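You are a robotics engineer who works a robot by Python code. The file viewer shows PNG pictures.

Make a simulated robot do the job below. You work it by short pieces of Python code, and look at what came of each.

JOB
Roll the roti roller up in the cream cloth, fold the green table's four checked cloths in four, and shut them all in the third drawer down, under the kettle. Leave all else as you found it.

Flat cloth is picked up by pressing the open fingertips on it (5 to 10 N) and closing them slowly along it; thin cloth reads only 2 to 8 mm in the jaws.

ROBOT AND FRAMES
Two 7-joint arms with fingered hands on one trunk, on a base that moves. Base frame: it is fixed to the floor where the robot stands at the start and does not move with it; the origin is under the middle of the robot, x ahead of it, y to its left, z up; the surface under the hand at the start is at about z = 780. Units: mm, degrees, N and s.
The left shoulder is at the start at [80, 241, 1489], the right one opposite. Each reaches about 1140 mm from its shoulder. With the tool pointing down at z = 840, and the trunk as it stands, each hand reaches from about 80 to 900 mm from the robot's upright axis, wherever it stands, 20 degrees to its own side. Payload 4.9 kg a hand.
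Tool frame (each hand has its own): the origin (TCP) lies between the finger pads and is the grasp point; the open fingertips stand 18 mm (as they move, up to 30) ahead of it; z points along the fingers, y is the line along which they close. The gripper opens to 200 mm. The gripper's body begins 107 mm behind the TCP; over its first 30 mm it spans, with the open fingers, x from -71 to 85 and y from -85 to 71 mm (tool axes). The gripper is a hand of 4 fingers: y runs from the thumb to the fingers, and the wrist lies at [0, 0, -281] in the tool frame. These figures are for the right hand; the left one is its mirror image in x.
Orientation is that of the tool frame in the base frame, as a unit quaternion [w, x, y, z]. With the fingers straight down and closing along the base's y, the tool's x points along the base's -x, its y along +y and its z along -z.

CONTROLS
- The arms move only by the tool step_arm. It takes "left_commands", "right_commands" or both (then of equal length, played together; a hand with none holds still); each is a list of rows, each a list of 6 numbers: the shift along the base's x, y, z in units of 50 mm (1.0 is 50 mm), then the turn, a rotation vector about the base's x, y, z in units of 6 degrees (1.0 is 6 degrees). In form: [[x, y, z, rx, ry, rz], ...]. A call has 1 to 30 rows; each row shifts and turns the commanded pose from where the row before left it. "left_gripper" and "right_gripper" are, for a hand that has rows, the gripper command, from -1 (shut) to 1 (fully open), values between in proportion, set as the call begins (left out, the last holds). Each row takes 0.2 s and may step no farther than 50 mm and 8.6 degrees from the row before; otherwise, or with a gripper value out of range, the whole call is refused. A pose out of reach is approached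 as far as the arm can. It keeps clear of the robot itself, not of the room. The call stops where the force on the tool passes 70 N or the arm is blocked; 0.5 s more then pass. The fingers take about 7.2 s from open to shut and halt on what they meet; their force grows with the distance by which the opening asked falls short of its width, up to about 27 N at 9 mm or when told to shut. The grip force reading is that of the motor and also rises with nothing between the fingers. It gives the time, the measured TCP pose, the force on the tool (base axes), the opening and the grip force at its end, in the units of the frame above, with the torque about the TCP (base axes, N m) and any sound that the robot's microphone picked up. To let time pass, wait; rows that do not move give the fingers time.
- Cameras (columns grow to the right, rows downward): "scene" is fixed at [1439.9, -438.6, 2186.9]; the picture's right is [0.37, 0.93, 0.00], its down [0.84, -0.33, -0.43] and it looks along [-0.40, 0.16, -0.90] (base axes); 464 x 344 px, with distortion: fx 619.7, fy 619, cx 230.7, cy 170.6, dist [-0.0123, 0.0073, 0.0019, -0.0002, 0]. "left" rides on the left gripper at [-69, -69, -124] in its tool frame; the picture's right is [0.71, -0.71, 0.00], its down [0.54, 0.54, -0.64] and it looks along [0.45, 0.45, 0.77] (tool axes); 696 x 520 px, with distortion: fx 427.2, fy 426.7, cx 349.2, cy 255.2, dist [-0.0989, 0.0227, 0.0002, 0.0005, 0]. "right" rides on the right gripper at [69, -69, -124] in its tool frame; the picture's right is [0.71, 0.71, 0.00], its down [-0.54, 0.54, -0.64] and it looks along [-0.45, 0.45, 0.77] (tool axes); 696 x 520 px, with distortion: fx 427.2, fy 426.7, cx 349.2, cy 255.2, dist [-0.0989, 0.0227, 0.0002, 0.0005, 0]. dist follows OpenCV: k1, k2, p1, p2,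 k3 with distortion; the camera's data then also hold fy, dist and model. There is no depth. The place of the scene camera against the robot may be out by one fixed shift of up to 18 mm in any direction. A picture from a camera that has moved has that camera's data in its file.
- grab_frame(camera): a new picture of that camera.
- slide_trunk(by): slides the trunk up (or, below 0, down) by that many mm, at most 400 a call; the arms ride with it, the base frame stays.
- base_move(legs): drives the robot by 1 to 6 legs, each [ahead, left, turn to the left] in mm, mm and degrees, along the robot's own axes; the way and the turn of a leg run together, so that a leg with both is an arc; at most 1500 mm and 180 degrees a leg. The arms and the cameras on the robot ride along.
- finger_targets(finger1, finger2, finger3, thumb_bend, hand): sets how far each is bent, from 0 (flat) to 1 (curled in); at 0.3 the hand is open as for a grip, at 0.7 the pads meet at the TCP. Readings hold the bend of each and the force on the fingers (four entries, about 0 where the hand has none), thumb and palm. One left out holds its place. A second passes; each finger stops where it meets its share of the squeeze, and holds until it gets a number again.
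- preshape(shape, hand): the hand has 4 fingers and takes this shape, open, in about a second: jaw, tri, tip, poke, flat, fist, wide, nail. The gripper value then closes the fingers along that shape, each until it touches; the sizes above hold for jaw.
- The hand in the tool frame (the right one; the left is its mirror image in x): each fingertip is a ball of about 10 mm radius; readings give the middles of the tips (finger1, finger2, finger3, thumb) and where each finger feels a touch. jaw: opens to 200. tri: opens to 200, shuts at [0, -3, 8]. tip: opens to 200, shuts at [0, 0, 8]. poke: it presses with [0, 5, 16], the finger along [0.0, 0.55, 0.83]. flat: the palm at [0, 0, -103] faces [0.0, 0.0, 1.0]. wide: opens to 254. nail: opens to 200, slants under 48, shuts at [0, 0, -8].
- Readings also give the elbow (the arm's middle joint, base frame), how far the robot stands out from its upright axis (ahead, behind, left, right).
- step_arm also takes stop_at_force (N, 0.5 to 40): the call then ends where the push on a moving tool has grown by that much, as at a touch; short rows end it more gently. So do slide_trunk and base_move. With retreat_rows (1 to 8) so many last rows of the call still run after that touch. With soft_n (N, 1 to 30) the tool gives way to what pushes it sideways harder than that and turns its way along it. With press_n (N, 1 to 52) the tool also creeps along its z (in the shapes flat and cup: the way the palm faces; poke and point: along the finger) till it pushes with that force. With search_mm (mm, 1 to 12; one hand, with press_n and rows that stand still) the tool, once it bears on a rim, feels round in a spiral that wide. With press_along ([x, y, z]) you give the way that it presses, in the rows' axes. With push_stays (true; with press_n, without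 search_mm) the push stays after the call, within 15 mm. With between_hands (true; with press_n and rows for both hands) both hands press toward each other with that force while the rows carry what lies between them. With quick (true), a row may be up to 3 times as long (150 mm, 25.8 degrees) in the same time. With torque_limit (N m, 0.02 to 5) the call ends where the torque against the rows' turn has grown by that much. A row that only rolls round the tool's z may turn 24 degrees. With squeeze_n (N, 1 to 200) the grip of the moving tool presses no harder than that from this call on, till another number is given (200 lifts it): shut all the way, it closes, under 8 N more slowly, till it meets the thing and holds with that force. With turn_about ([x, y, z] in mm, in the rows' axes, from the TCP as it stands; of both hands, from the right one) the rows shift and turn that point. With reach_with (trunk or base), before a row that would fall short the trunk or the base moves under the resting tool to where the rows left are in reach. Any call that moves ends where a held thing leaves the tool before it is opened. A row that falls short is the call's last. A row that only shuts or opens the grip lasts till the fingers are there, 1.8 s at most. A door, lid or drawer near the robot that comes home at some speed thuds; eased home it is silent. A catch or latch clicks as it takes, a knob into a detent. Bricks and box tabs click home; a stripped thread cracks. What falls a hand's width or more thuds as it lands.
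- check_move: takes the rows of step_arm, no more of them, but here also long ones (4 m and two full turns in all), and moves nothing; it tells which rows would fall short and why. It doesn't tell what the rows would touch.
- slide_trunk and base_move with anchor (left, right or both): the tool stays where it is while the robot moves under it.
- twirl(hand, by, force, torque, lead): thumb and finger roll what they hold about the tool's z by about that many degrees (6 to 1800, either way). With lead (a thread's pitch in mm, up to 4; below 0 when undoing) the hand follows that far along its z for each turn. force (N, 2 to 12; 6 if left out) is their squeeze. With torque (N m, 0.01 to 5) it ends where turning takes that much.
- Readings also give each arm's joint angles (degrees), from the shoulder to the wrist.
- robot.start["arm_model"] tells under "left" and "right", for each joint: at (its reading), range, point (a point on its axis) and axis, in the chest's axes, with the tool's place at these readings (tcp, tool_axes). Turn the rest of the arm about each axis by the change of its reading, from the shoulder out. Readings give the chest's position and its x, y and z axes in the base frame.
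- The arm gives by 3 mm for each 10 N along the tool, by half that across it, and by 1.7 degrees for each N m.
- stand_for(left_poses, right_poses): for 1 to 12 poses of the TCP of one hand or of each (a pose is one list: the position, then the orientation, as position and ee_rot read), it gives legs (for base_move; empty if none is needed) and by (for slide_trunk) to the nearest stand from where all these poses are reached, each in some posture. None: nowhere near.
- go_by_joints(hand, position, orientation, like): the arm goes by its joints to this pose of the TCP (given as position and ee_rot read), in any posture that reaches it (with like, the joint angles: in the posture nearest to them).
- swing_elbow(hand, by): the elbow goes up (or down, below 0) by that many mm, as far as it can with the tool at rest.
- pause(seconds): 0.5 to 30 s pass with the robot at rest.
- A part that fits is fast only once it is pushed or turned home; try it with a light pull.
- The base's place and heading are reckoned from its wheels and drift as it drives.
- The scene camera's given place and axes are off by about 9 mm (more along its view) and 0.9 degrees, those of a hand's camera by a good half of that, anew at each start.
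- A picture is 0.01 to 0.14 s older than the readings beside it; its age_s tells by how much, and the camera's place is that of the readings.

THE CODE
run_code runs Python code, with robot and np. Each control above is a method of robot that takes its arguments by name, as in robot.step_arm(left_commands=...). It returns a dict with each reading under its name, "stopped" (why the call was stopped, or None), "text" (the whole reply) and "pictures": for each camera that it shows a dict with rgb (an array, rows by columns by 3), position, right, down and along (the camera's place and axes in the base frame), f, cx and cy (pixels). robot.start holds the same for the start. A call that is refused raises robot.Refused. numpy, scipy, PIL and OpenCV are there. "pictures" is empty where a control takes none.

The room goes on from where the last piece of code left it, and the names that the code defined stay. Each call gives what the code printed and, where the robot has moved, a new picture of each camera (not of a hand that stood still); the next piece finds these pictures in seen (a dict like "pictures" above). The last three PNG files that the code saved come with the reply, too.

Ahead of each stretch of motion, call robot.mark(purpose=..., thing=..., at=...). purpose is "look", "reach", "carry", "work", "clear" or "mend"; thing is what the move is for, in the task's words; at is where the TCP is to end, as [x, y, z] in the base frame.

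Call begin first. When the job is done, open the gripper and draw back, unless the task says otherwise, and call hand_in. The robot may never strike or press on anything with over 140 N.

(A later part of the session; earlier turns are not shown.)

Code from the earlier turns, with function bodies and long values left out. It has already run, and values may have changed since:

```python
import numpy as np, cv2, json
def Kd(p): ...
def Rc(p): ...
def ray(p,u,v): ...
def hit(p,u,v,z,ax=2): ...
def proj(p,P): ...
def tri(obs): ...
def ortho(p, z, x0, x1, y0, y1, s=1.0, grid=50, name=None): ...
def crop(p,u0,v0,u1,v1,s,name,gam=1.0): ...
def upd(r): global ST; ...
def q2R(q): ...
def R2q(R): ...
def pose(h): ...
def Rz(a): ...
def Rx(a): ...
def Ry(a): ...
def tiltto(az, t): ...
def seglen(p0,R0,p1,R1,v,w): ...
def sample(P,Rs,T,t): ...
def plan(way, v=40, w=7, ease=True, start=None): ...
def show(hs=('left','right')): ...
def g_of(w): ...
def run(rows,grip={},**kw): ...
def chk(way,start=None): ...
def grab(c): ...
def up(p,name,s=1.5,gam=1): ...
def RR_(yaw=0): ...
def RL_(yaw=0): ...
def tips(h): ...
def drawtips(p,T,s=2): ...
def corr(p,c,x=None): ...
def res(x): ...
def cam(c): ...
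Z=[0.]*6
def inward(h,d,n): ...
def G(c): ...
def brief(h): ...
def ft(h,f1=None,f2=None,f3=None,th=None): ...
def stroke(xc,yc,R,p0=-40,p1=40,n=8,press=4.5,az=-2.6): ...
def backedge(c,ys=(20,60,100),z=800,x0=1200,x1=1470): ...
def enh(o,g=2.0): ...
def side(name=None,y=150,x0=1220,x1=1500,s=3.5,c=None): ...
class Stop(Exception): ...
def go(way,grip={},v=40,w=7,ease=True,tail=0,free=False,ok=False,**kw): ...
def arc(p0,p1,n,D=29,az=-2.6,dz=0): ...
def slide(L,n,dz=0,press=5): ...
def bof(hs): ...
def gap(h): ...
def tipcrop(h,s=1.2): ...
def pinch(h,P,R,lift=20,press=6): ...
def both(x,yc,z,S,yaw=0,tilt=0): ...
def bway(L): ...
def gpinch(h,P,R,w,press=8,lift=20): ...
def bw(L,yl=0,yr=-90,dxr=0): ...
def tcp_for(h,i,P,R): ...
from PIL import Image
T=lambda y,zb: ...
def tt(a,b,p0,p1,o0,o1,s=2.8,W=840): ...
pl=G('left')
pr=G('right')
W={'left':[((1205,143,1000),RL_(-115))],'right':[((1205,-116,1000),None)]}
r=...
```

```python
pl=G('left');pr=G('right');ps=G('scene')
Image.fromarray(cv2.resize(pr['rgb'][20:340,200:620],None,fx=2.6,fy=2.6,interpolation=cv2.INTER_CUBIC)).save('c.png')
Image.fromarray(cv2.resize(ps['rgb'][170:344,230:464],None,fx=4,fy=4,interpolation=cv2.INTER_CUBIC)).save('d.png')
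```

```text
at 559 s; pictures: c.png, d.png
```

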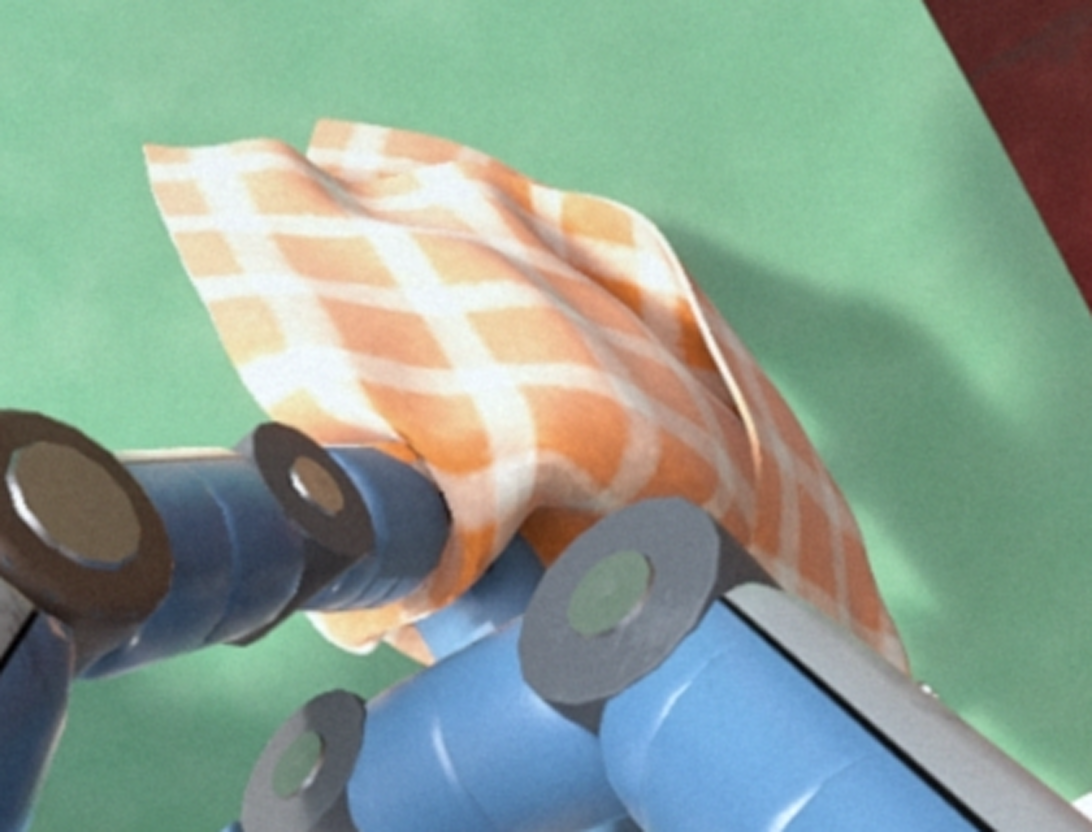

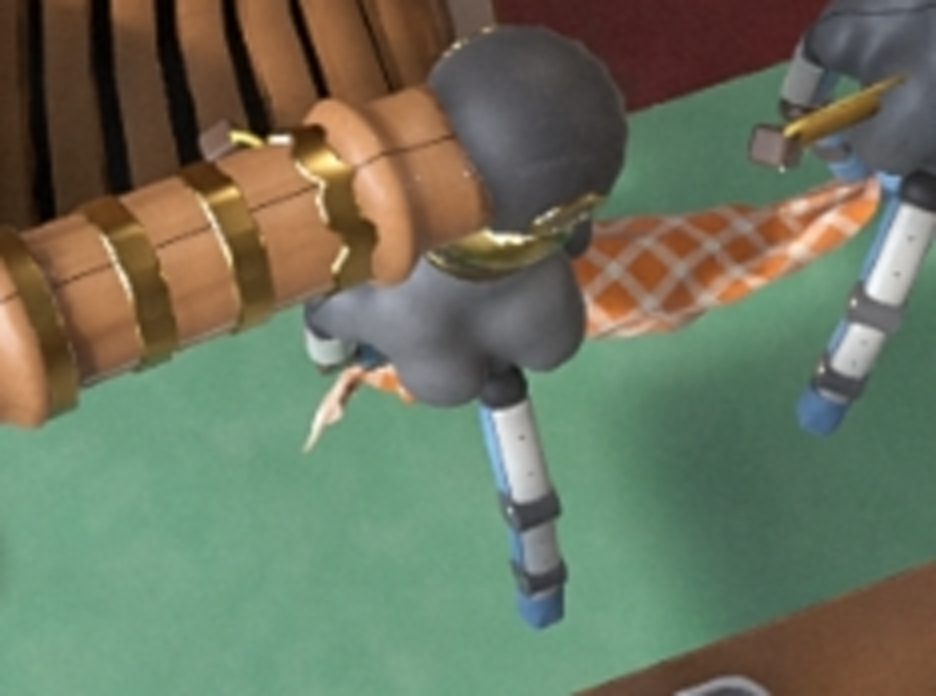

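```python
robot.mark(purpose="mend",thing="orange checked cloth (lay it down to take it up by two corners)",at=[1365,-110,812])
W={'left':[((1210,138,950),None),((1290,138,870),None),((1360,138,818),None)],'right':[((1210,-112,950),None),((1290,-112,870),None),((1360,-112,814),None)]}
go(W,v=28,free=True)
ft('left',None,.62,None,.62);ft('right',None,.68,None,.59)
W={'left':[((1355,135,860),None),((1270,10,880),RL_(-90))],'right':[((1360,-115,850),None),((1330,-300,900),RR_(-45))]}
chk(W);go(W,v=30,w=8,free=True)
pl=G('left');pr=G('right');o=[ortho(p,785,1150,1400,-200,130,s=2,grid=20) for p in (pl,pr,G('scene'))]
Image.fromarray(np.hstack(o)).save('o.png')
```

```text
left 563.1 [1360.6, 139.1, 817.4] F [-1.2, -0.4, -0.3] w 128.5 g 0.0 b [0.03, 0.62, 1.0, 0.63] tips [[-140.3, -9.3], [28.9, 8.4], [-25.8, -56.1], [-27.0, 6.8]] 
right 564.3 [1359.7, -113.0, 814.3] F [0.1, 0.6, -0.7] w 63.4 g 0.0 b [1.0, 0.68, 0.01, 0.6] tips [[-26.4, -56.9], [14.9, 7.9], [-140.5, -9.8], [-35.7, 8.4]] 
every row is in reach
left fingertips at the last pose, as now bent (base frame): [[1269.0, -130.0, 890.0], [1299.0, 10.0, 872.0], [1270.0, -16.0, 937.0], [1243.0, 10.0, 873.0]]
right fingertips at the last pose, as now bent (base frame): [[1349.0, -318.0, 956.0], [1341.0, -289.0, 891.0], [1429.0, -399.0, 909.0], [1305.0, -325.0, 891.0]]
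at 568 s; pictures: scene, right, left, o.png
```

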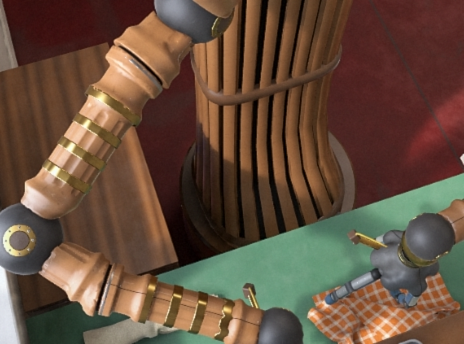

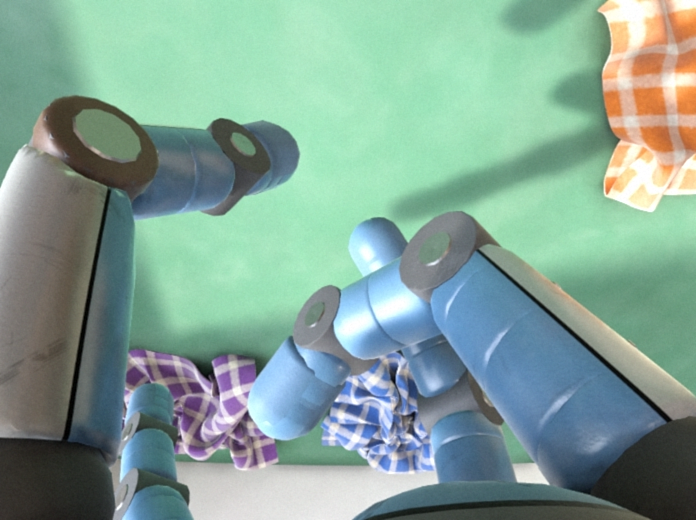

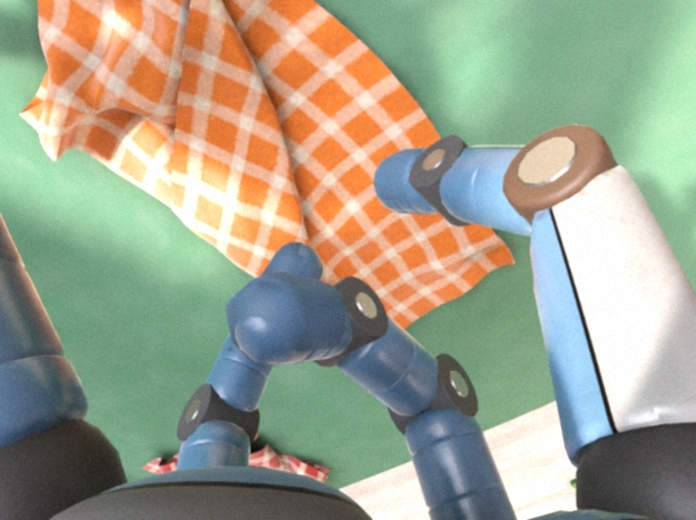

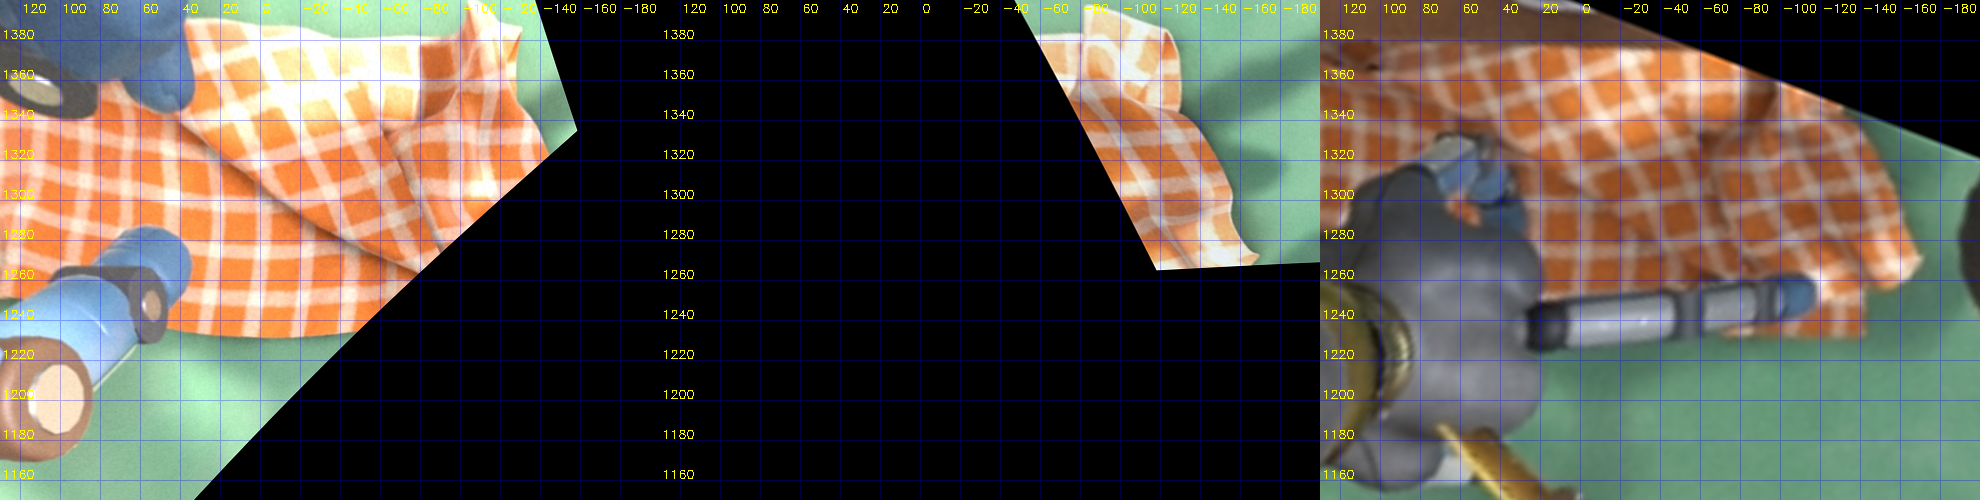

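```python
D=hit(pl,513,264,783);print(D, hit(pl,497,232,783),hit(pl,450,150,783),hit(pl,470,290,783))
robot.mark(purpose="reach",thing="orange checked cloth (two near corners)",at=[1270,140,830])
ft('left',None,.68,None,.585)
W={'left':[((1270,90,865),RL_(-40)),((D[0]+5,D[1]-42,832),RL_(0))],'right':[((1280,-200,865),RR_(-15)),((1241,-98,832),RR_(0))]}
chk(W);go(W,v=30,w=8.3,free=True)
pl=G('left');pr=G('right');o=[ortho(pl,783,1200,1340,60,220,s=4,grid=20),ortho(pr,783,1200,1340,-180,-20,s=4,grid=20)]
Image.fromarray(np.hstack(o)).save('o.png');print(np.round(tips('left'),1),np.round(tips('right'),1))
```

```text
[1257.6  157.8  783. ] [1250.3  125.9  783. ] [1237.1   57.3  783. ] [1293.4  156.8  783. ]
left 568.6 [1269.6, 9.6, 880.2] F [-0.4, -0.8, 0.2] w 131.4 g 0.0 b [0.03, 0.68, 1.0, 0.58] tips [[-140.3, -9.3], [15.3, 8.7], [-25.8, -56.1], [-39.2, 8.3]] 
every row is in reach
left fingertips at the last pose, as now bent (base frame): [[1123.0, 116.0, 841.0], [1263.0, 101.0, 824.0], [1237.0, 116.0, 889.0], [1263.0, 155.0, 824.0]]
right fingertips at the last pose, as now bent (base frame): [[1267.0, -98.0, 889.0], [1241.0, -83.0, 824.0], [1381.0, -98.0, 843.0], [1241.0, -135.0, 824.0]]
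[[1122.5  116.2  840.8]
 [1263.1  101.2  822.9]
 [1237.   116.7  887.6]
 [1262.7  156.1  823. ]] [[1267.1  -97.4  888.9]
 [1240.1  -82.5  824. ]
 [1381.3  -97.1  842. ]
 [1241.2 -134.7  824. ]]
at 572 s; pictures: scene, right, left, o.png
```

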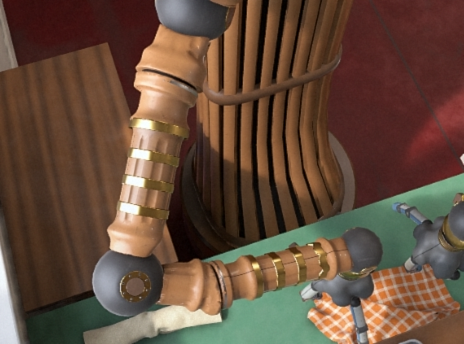

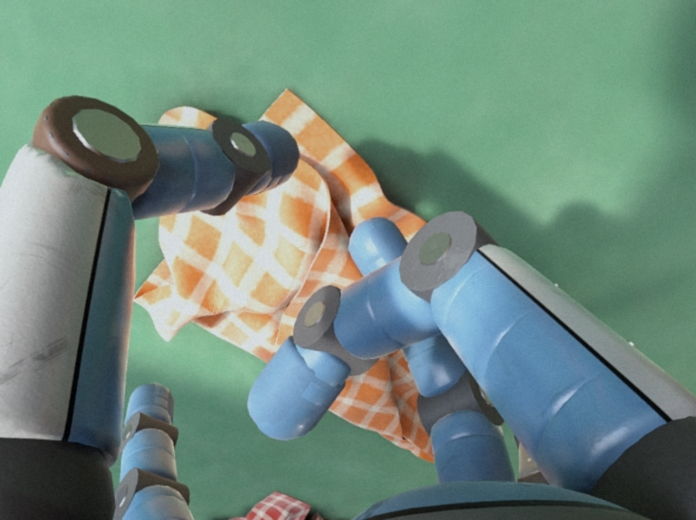

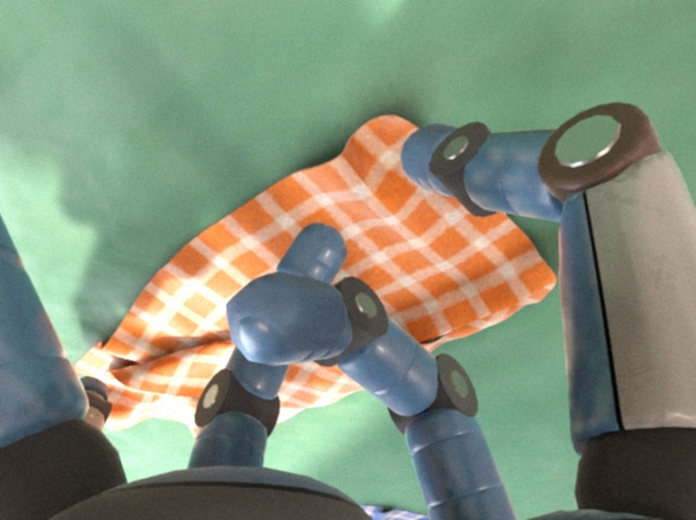

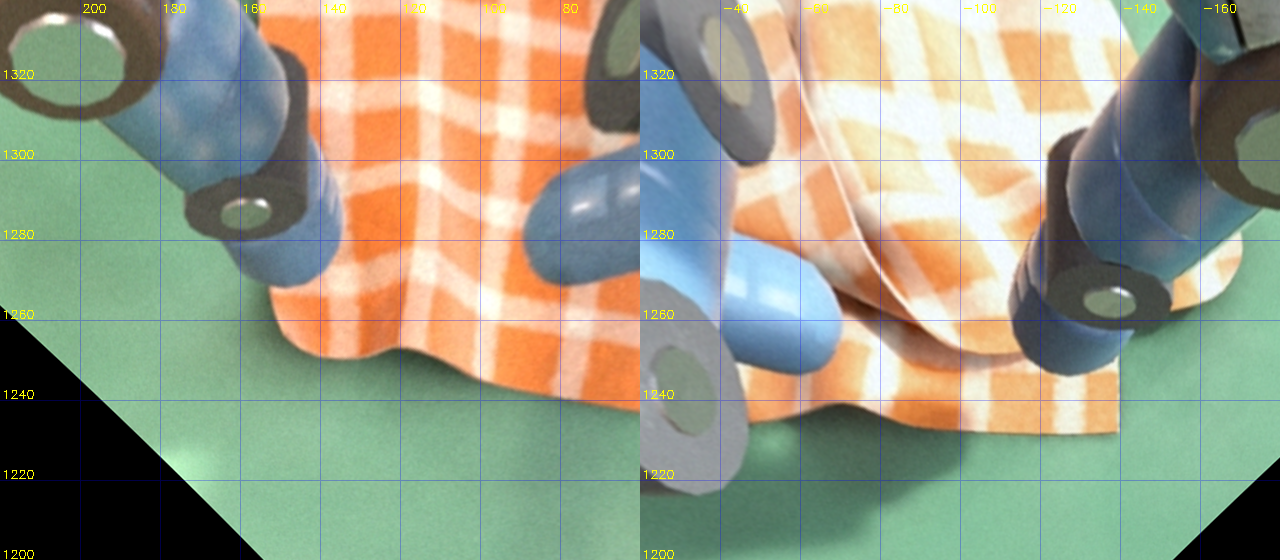

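```python
ft('right',None,.68,None,.56)
RLc=RL_(8)
PL=tcp_for('left',3,[1262,145,782],RLc);PR=np.array([1240,-88,799.5]);print(PL)
go({'left':[(PL+[0,0,12],RLc),(PL,None)],'right':[(PR+[0,0,12],None),(PR,None)]},v=12,free=True)
run({'left':[Z]*3,'right':[Z]*3},press_n=6);print(np.round(tips('left'),1),np.round(tips('right'),1))
a=[tipcrop('left')];b=[tipcrop('right')]
ft('left',None,.68,None,.68);a.append(tipcrop('left'))
ft('right',None,.68,None,.68);b.append(tipcrop('right'))
Image.fromarray(np.hstack(a+b)).save('o.png')
```

```text
right 573.1 [1241.3, -97.5, 831.7] F [0.6, -0.2, 1.0] w 68.0 g 0.1 b [1.0, 0.68, 0.01, 0.56] tips [[-26.4, -56.9], [14.9, 7.9], [-140.5, -9.8], [-45.0, 8.1]] 
[1256.4  105.8  800.3]
[[1117.4  126.   809.3]
 [1254.3   90.8  791.3]
 [1230.7  109.6  856.1]
 [1262.   145.2  791.7]] [[1266.   -88.   856.6]
 [1239.2  -73.   791.8]
 [1380.3  -87.9  810. ]
 [1240.3 -133.   791.9]]
left 576.7 [1257.1, 106.4, 799.7] F [-1.4, 4.2, 22.5] w 127.1 g 0.1 b [0.03, 0.68, 1.0, 0.69] tips [[-140.3, -9.3], [14.5, 8.7], [-25.8, -56.1], [-14.9, 8.2]] 
right 578.3 [1240.5, -92.0, 802.4] F [-0.2, -5.3, 8.9] w 61.9 g 0.1 b [1.0, 0.68, 0.01, 0.69] tips [[-26.4, -56.9], [15.5, 8.0], [-140.5, -9.8], [-22.4, 12.3]]
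at 579 s; pictures: scene, right, left, o.png
```

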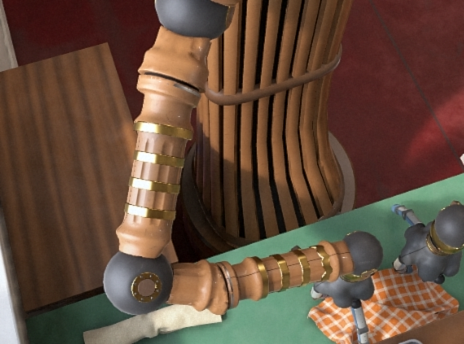

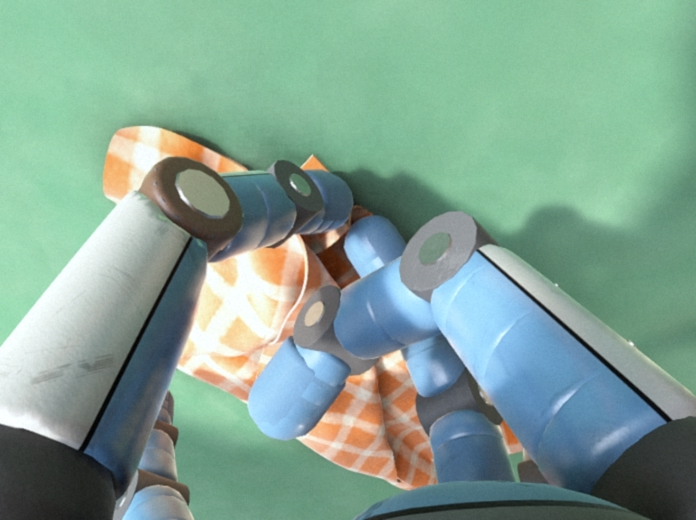

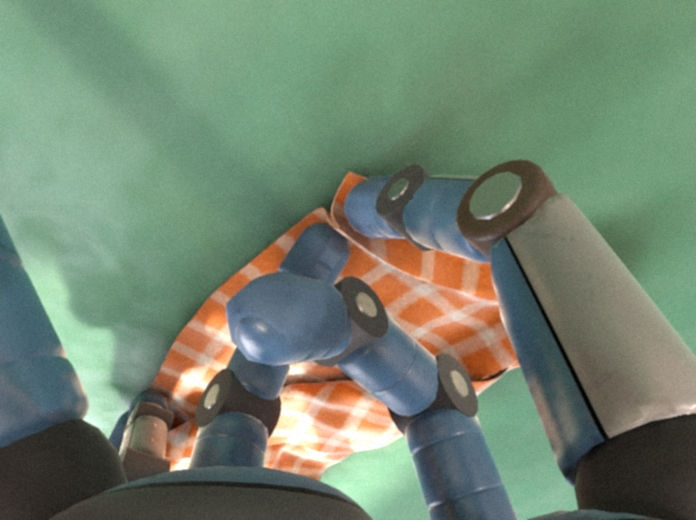

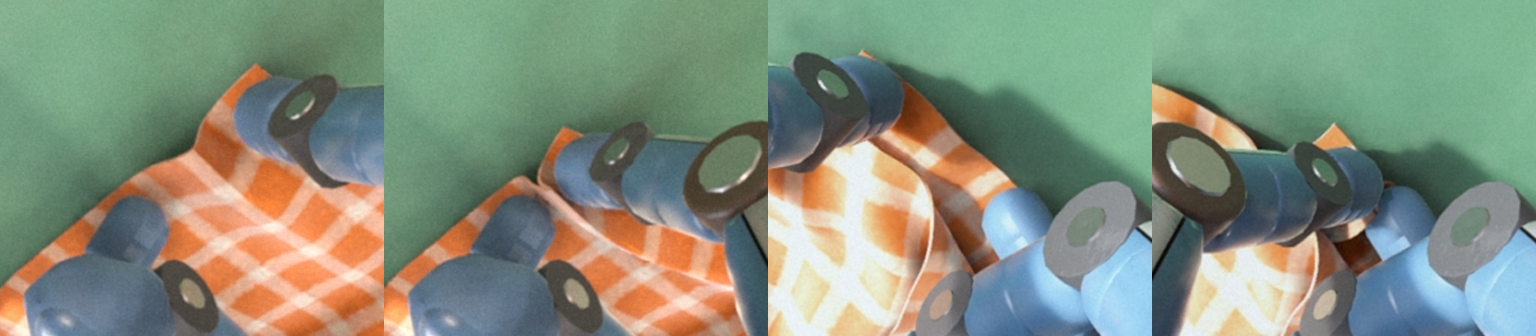

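```python
ft('left',None,.77,None,.77);ft('right',None,.77,None,.77);print(gap('left'),gap('right'))
robot.mark(purpose="work",thing="orange checked cloth (lift it by two corners)",at=[1195,133,1112])
go({'left':[((1255,112,845),RL_(3))],'right':[((1240,-98,845),None)]},v=15,free=True);print(gap('left'),gap('right'))
```

```text
left 579.7 [1256.8, 106.0, 798.8] F [0.2, -0.3, 5.1] w 125.6 g 0.0 b [0.03, 0.69, 1.0, 0.7] tips [[-140.3, -9.3], [14.8, 7.0], [-25.8, -56.1], [-6.0, 5.9]] 
right 580.6 [1240.1, -88.5, 798.4] F [0.9, -0.3, 2.0] w 52.9 g 0.1 b [1.0, 0.7, 0.01, 0.7] tips [[-26.4, -56.9], [12.8, 7.1], [-140.5, -9.8], [-6.3, 4.8]] 
20.82930627745437 19.239022844209114
20.82930627745437 19.239022844209114
at 582 s; pictures: scene, right, left
```

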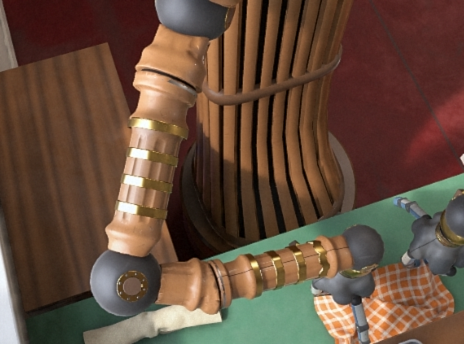

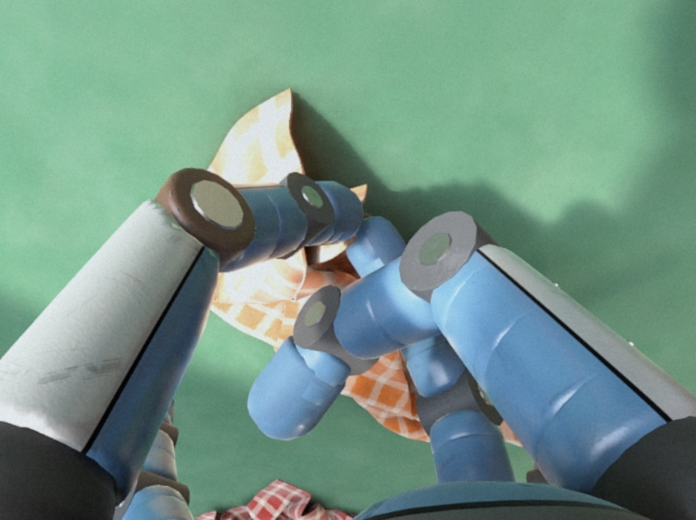

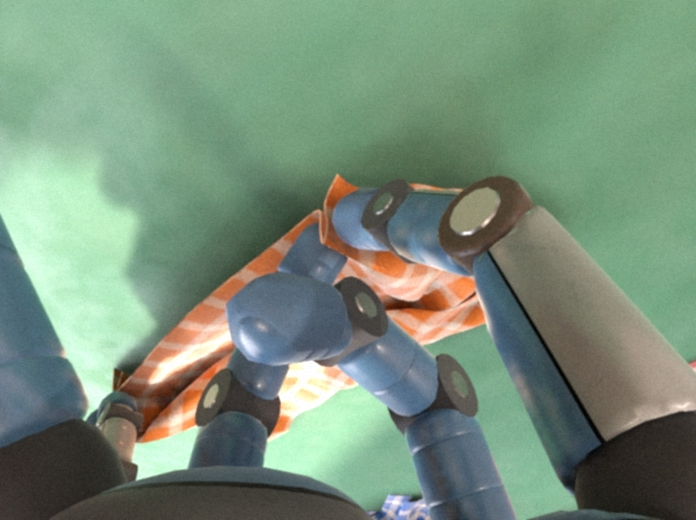

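```python
W={'left':[((1250,115,960),RL_(0)),((1235,116,1060),None),((1195,116,1115),None)],'right':[((1245,-106,960),None),((1235,-108,1060),None),((1195,-110,1115),None)]}
go(W,v=32,free=True);upd(robot.pause(seconds=.5));brief('left');brief('right');print(gap('left'),gap('right'))
```

```text
left 585.5 [1195.1, 115.5, 1115.6] F [-0.2, -5.0, 0.1] w 125.3 g 0.0 b [0.03, 0.67, 1.0, 0.73] tips [[-140.3, -9.3], [17.9, 9.6], [-25.8, -56.1], [-2.0, 2.4]] 
right 585.5 [1194.5, -109.7, 1116.0] F [0.3, 5.2, -1.6] w 51.5 g 0.1 b [1.0, 0.68, 0.01, 0.71] tips [[-26.4, -56.9], [15.0, 7.2], [-140.5, -9.8], [-3.8, 3.8]] 
21.170970691019342 19.107328437015994
at 586 s; pictures: scene, right, left
```

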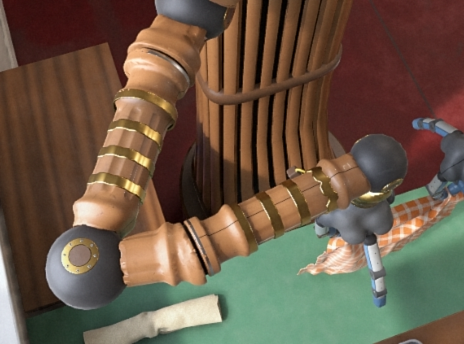

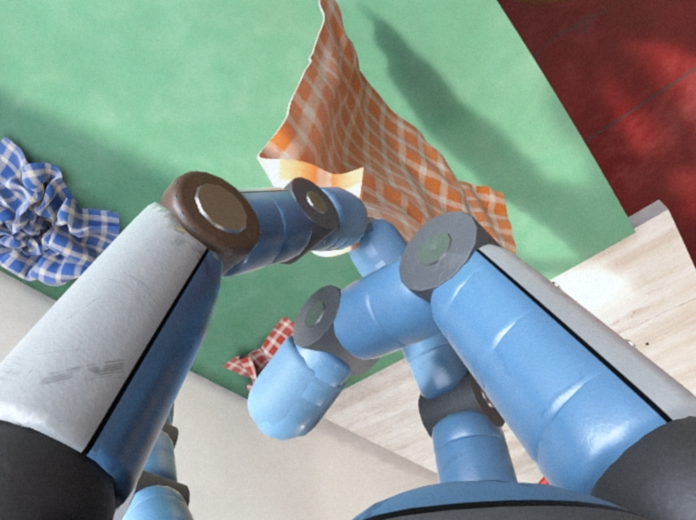

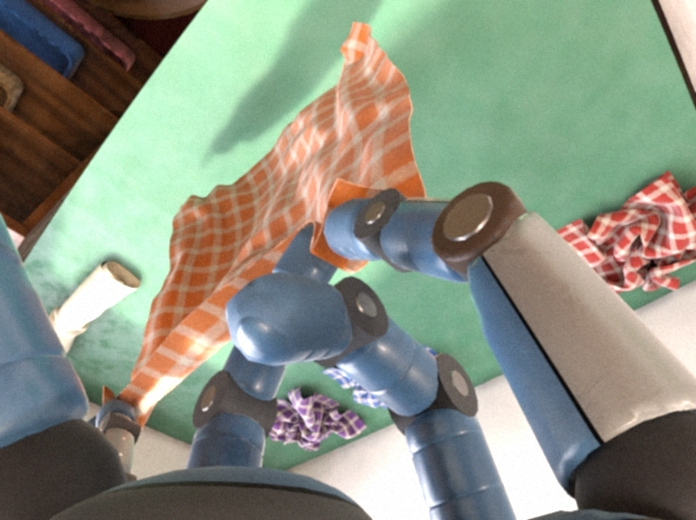

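```python
robot.mark(purpose="work",thing="orange checked cloth (lay it out flat)",at=[1480,112,850])
yc=3
go(bway([(1205,yc,1075,219),(1300,yc,975,219),(1400,yc,885,219),(1478,yc,850,219)]),v=30,free=True);brief('left');brief('right');print(gap('left'),gap('right'))
ps=G('scene');pl=G('left');pr=G('right');o=[ortho(p,783,1150,1520,-200,200,s=1.5,grid=50) for p in (pl,pr,ps)]
Image.fromarray(np.hstack(o)).save('o.png')
```

```text
left 589.7 [1477.9, 113.1, 848.9] F [-1.0, -1.9, 0.0] w 125.3 g 0.0 b [0.03, 0.67, 1.0, 0.73] tips [[-140.3, -9.3], [16.9, 8.5], [-25.8, -56.1], [-0.8, 2.9]] 
right 589.7 [1477.9, -106.5, 849.4] F [-0.4, 1.4, 0.1] w 51.5 g 0.1 b [1.0, 0.68, 0.01, 0.71] tips [[-26.4, -56.9], [15.0, 7.2], [-140.5, -9.8], [-3.8, 3.8]] 
18.571483516402235 19.107328437015994
at 590 s; pictures: scene, right, left, o.png
```

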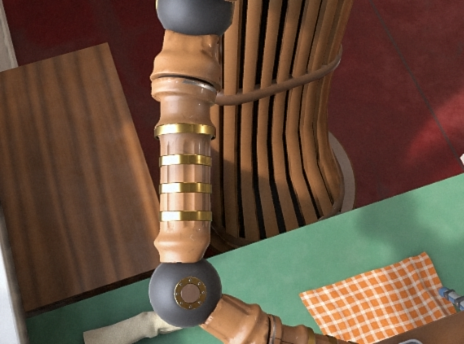

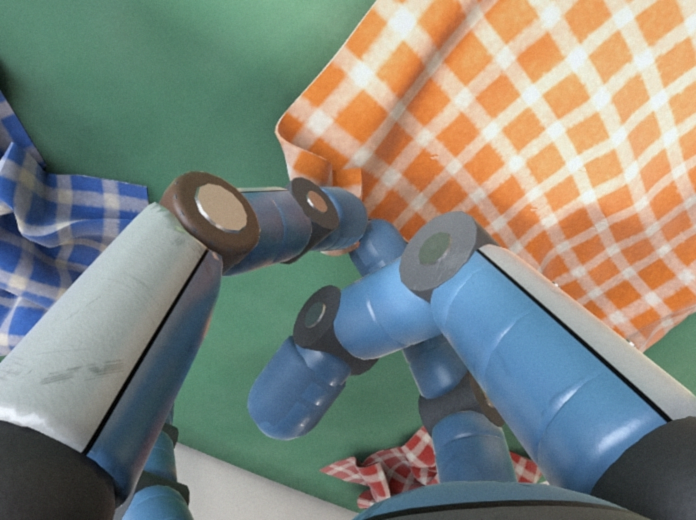

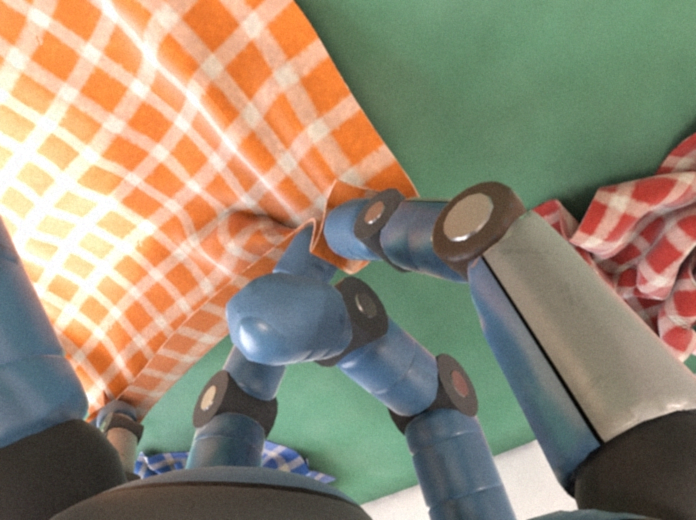

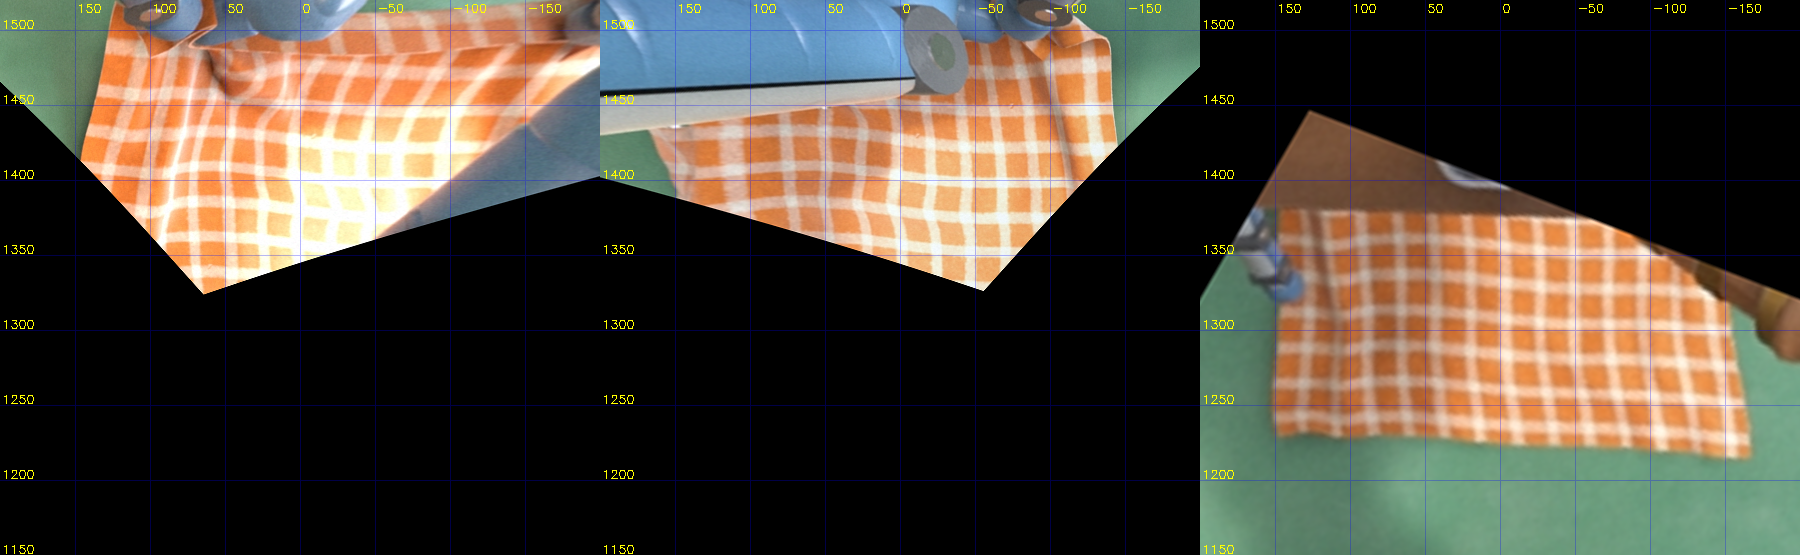

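```python
robot.mark(purpose="work",thing="orange checked cloth (first fold)",at=[1254,104,806])
def two(L,S,skew=0,RL=None,RR=None):
    return {'left':[((x+skew,y+S/2,z),RL or RL_(0)) for x,y,z in L],'right':[((x-skew,y-S/2,z),RR or RR_(0)) for x,y,z in L]}
go(two([(1440,0,885),(1380,-3,900),(1310,-6,872),(1264,-7,832),(1252,-8,812)],218,5),v=28,free=True);brief('left');brief('right');print(gap('left'),gap('right'))
ps=G('scene');pl=G('left');pr=G('right');o=[ortho(p,785,1180,1420,-190,190,s=1.6,grid=20) for p in (pl,pr,ps)]
Image.fromarray(np.hstack(o)).save('o.png')
```

```text
left 592.6 [1257.3, 100.8, 812.0] F [-0.6, -2.3, 0.3] w 125.3 g 0.1 b [0.03, 0.67, 1.0, 0.73] tips [[-140.3, -9.3], [16.9, 8.5], [-25.8, -56.1], [-0.8, 2.9]] 
right 592.6 [1247.1, -117.6, 811.0] F [-1.0, 1.2, -0.1] w 51.5 g 0.1 b [1.0, 0.68, 0.01, 0.71] tips [[-26.4, -56.9], [15.0, 7.2], [-140.5, -9.8], [-3.8, 3.8]] 
18.571483516402235 19.107328437015994
at 593 s; pictures: scene, right, left, o.png
```

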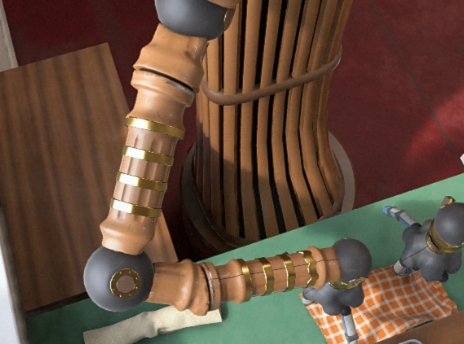

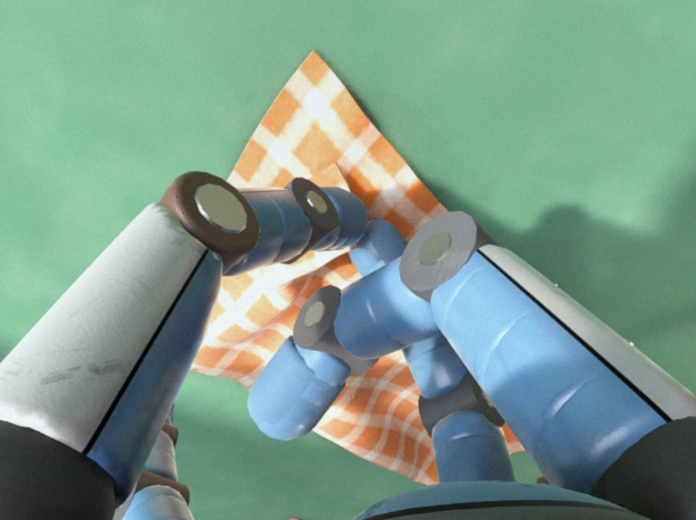

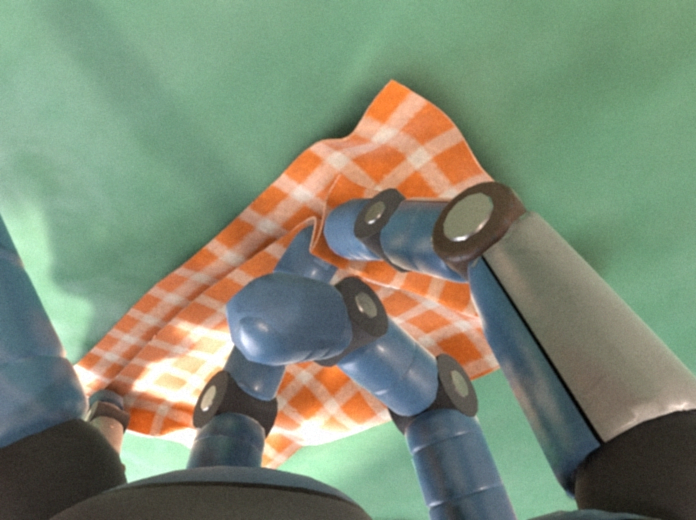

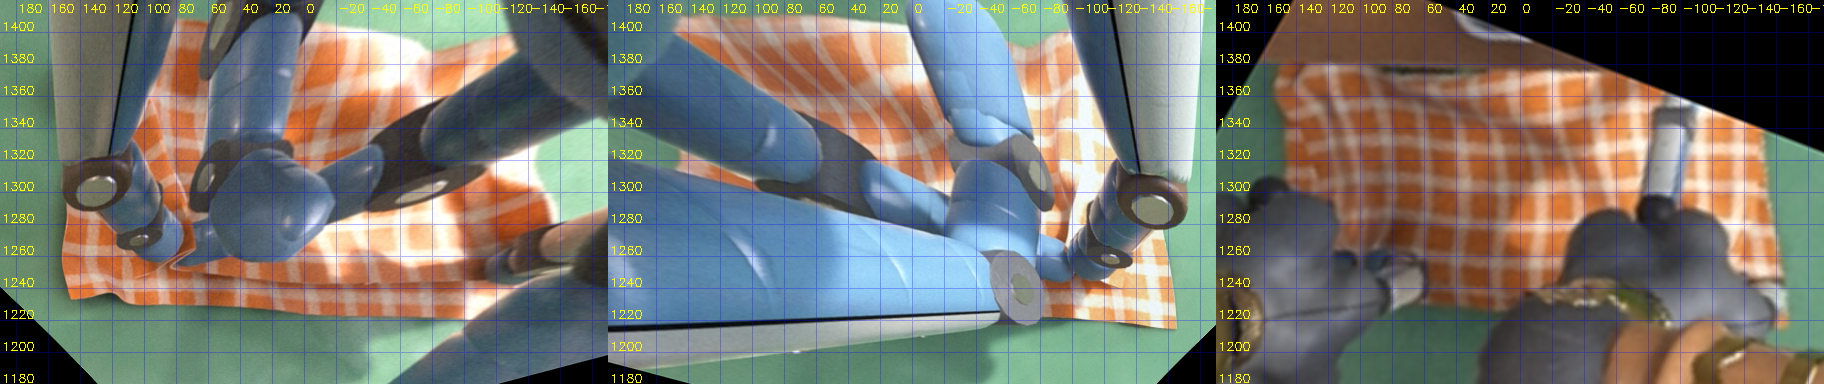

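```python
go(two([(1249,-8,801.5)],218,5),v=8,free=True);brief('left');brief('right')
ft('left',None,.68,None,.545);ft('right',None,.68,None,.545)
fr=[grab('left')['rgb'][0:340,200:600],grab('right')['rgb'][0:340,130:530]]
Image.fromarray(np.hstack(fr)).save('c.png')
```

```text
left 593.4 [1254.4, 101.5, 801.7] F [-0.7, -1.8, 0.7] w 125.3 g 0.0 b [0.03, 0.67, 1.0, 0.73] tips [[-140.3, -9.3], [16.9, 8.5], [-25.8, -56.1], [-0.8, 2.9]] 
right 593.4 [1244.8, -117.4, 802.2] F [0.9, 1.0, 0.5] w 51.5 g 0.1 b [1.0, 0.68, 0.01, 0.71] tips [[-26.4, -56.9], [15.0, 7.2], [-140.5, -9.8], [-3.8, 3.8]] 
left 594.6 [1254.5, 101.7, 802.1] F [-0.4, -1.0, 0.5] w 131.8 g 0.0 b [0.03, 0.68, 1.0, 0.58] tips [[-140.3, -9.3], [17.4, 7.8], [-25.8, -56.1], [-39.7, 7.9]] 
right 595.9 [1244.5, -117.6, 802.3] F [0.5, 0.0, 0.5] w 67.7 g 0.0 b [1.0, 0.68, 0.01, 0.55] tips [[-26.4, -56.9], [14.6, 7.2], [-140.5, -9.8], [-45.3, 7.5]]
at 596 s; pictures: scene, right, left, c.png
```

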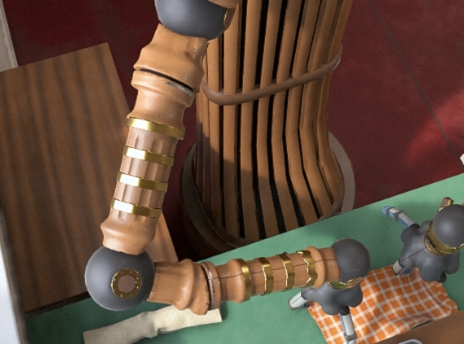

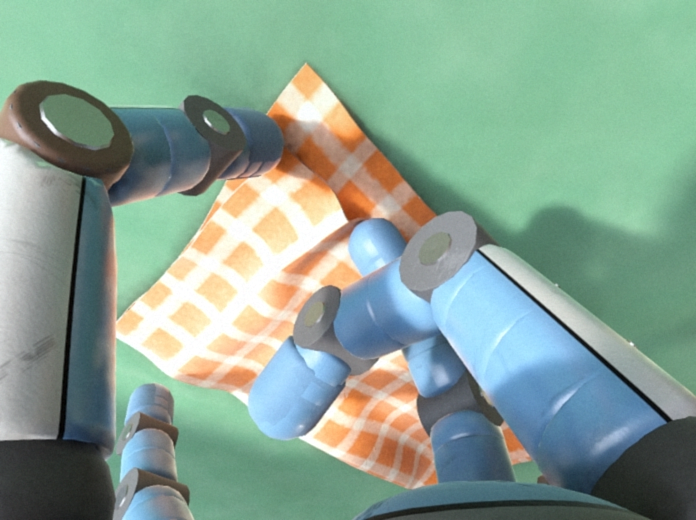

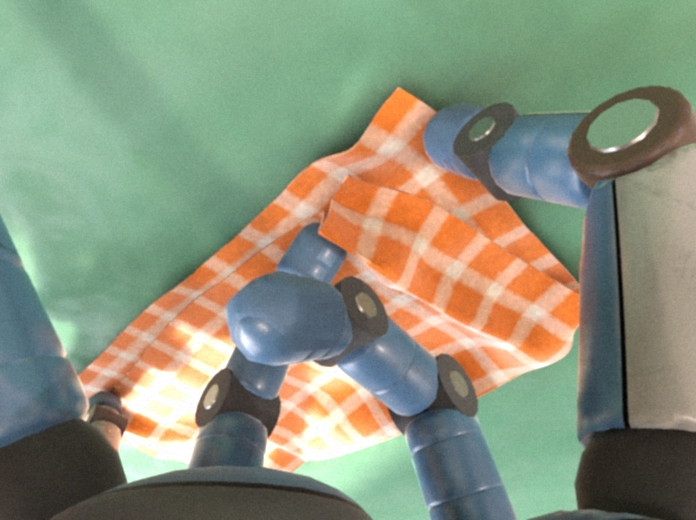

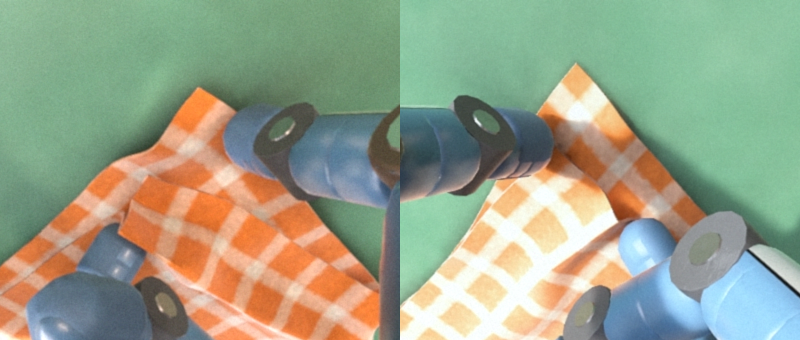

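```python
ps=G('scene');pl=G('left');pr=G('right');o=[ortho(pl,790,1200,1420,30,190,s=3.2,grid=20),ortho(pr,786,1200,1420,-190,-30,s=3.2,grid=20),ortho(ps,790,1200,1420,30,190,s=3.2,grid=20)]
Image.fromarray(np.hstack(o)).save('o.png')
```

```text
at 596 s; pictures: o.png
```

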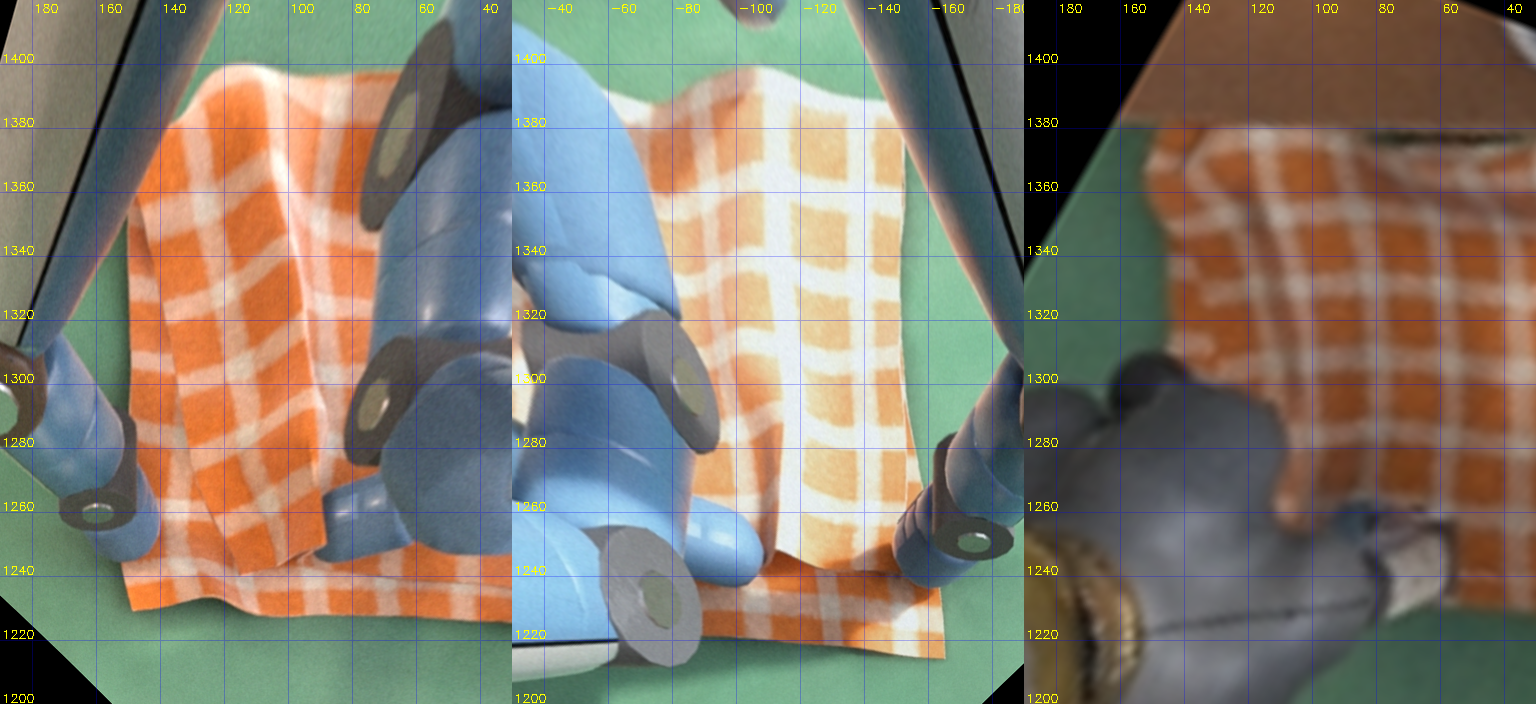

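```python
robot.mark(purpose="reach",thing="orange checked cloth (middle of the strip)",at=[1233,-8,830])
go({'left':[((1254,102,835),None)],'right':[((1246,-117,835),None)]},v=18,free=True)
ft('left',None,.58,None,.585);ft('right',None,.58,None,.585)
RLn=tiltto(0,5.5)*RL_(2.7);RRf=tiltto(180,5.5)*RR_(0)
W={'left':[((1236,80,838),None),((1232,-8,826),RLn)],'right':[((1370,-90,842),RRf),((1373,-3,830),RRf)]}
chk(W);go(W,v=28,free=True)
pl=G('left');pr=G('right');o=[ortho(pl,783,1200,1420,-90,90,s=3.2,grid=20),ortho(pr,788,1200,1420,-90,90,s=3.2,grid=20)]
Image.fromarray(np.hstack(o)).save('o.png');print(np.round(tips('left'),1),np.round(tips('right'),1))
```

```text
left 598.7 [1253.8, 102.3, 834.7] F [-0.5, -1.8, -1.2] w 131.4 g 0.0 b [0.03, 0.6, 1.0, 0.58] tips [[-140.3, -9.3], [35.9, 7.2], [-25.8, -56.1], [-40.1, 7.5]] 
right 600.0 [1246.0, -117.5, 835.1] F [-1.0, 0.6, -0.6] w 65.5 g 0.0 b [1.0, 0.58, 0.01, 0.58] tips [[-26.4, -56.9], [39.8, 6.4], [-140.5, -9.8], [-39.9, 7.6]] 
every row is in reach
left fingertips at the last pose, as now bent (base frame): [[1092.0, -2.0, 823.0], [1231.0, -51.0, 818.0], [1201.0, -8.0, 881.0], [1235.0, 31.0, 819.0]]
right fingertips at the last pose, as now bent (base frame): [[1404.0, -2.0, 884.0], [1372.0, 37.0, 823.0], [1513.0, -2.0, 827.0], [1372.0, -42.0, 822.0]]
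[[1092.2   -2.   823.1]
 [1231.   -50.5  819. ]
 [1201.7   -7.4  880.4]
 [1235.3   31.8  819.8]] [[1404.9   -2.4  884.4]
 [1372.8   39.7  823. ]
 [1514.    -2.2  826.6]
 [1372.5  -42.4  822.7]]
at 602 s; pictures: scene, right, left, o.png
```

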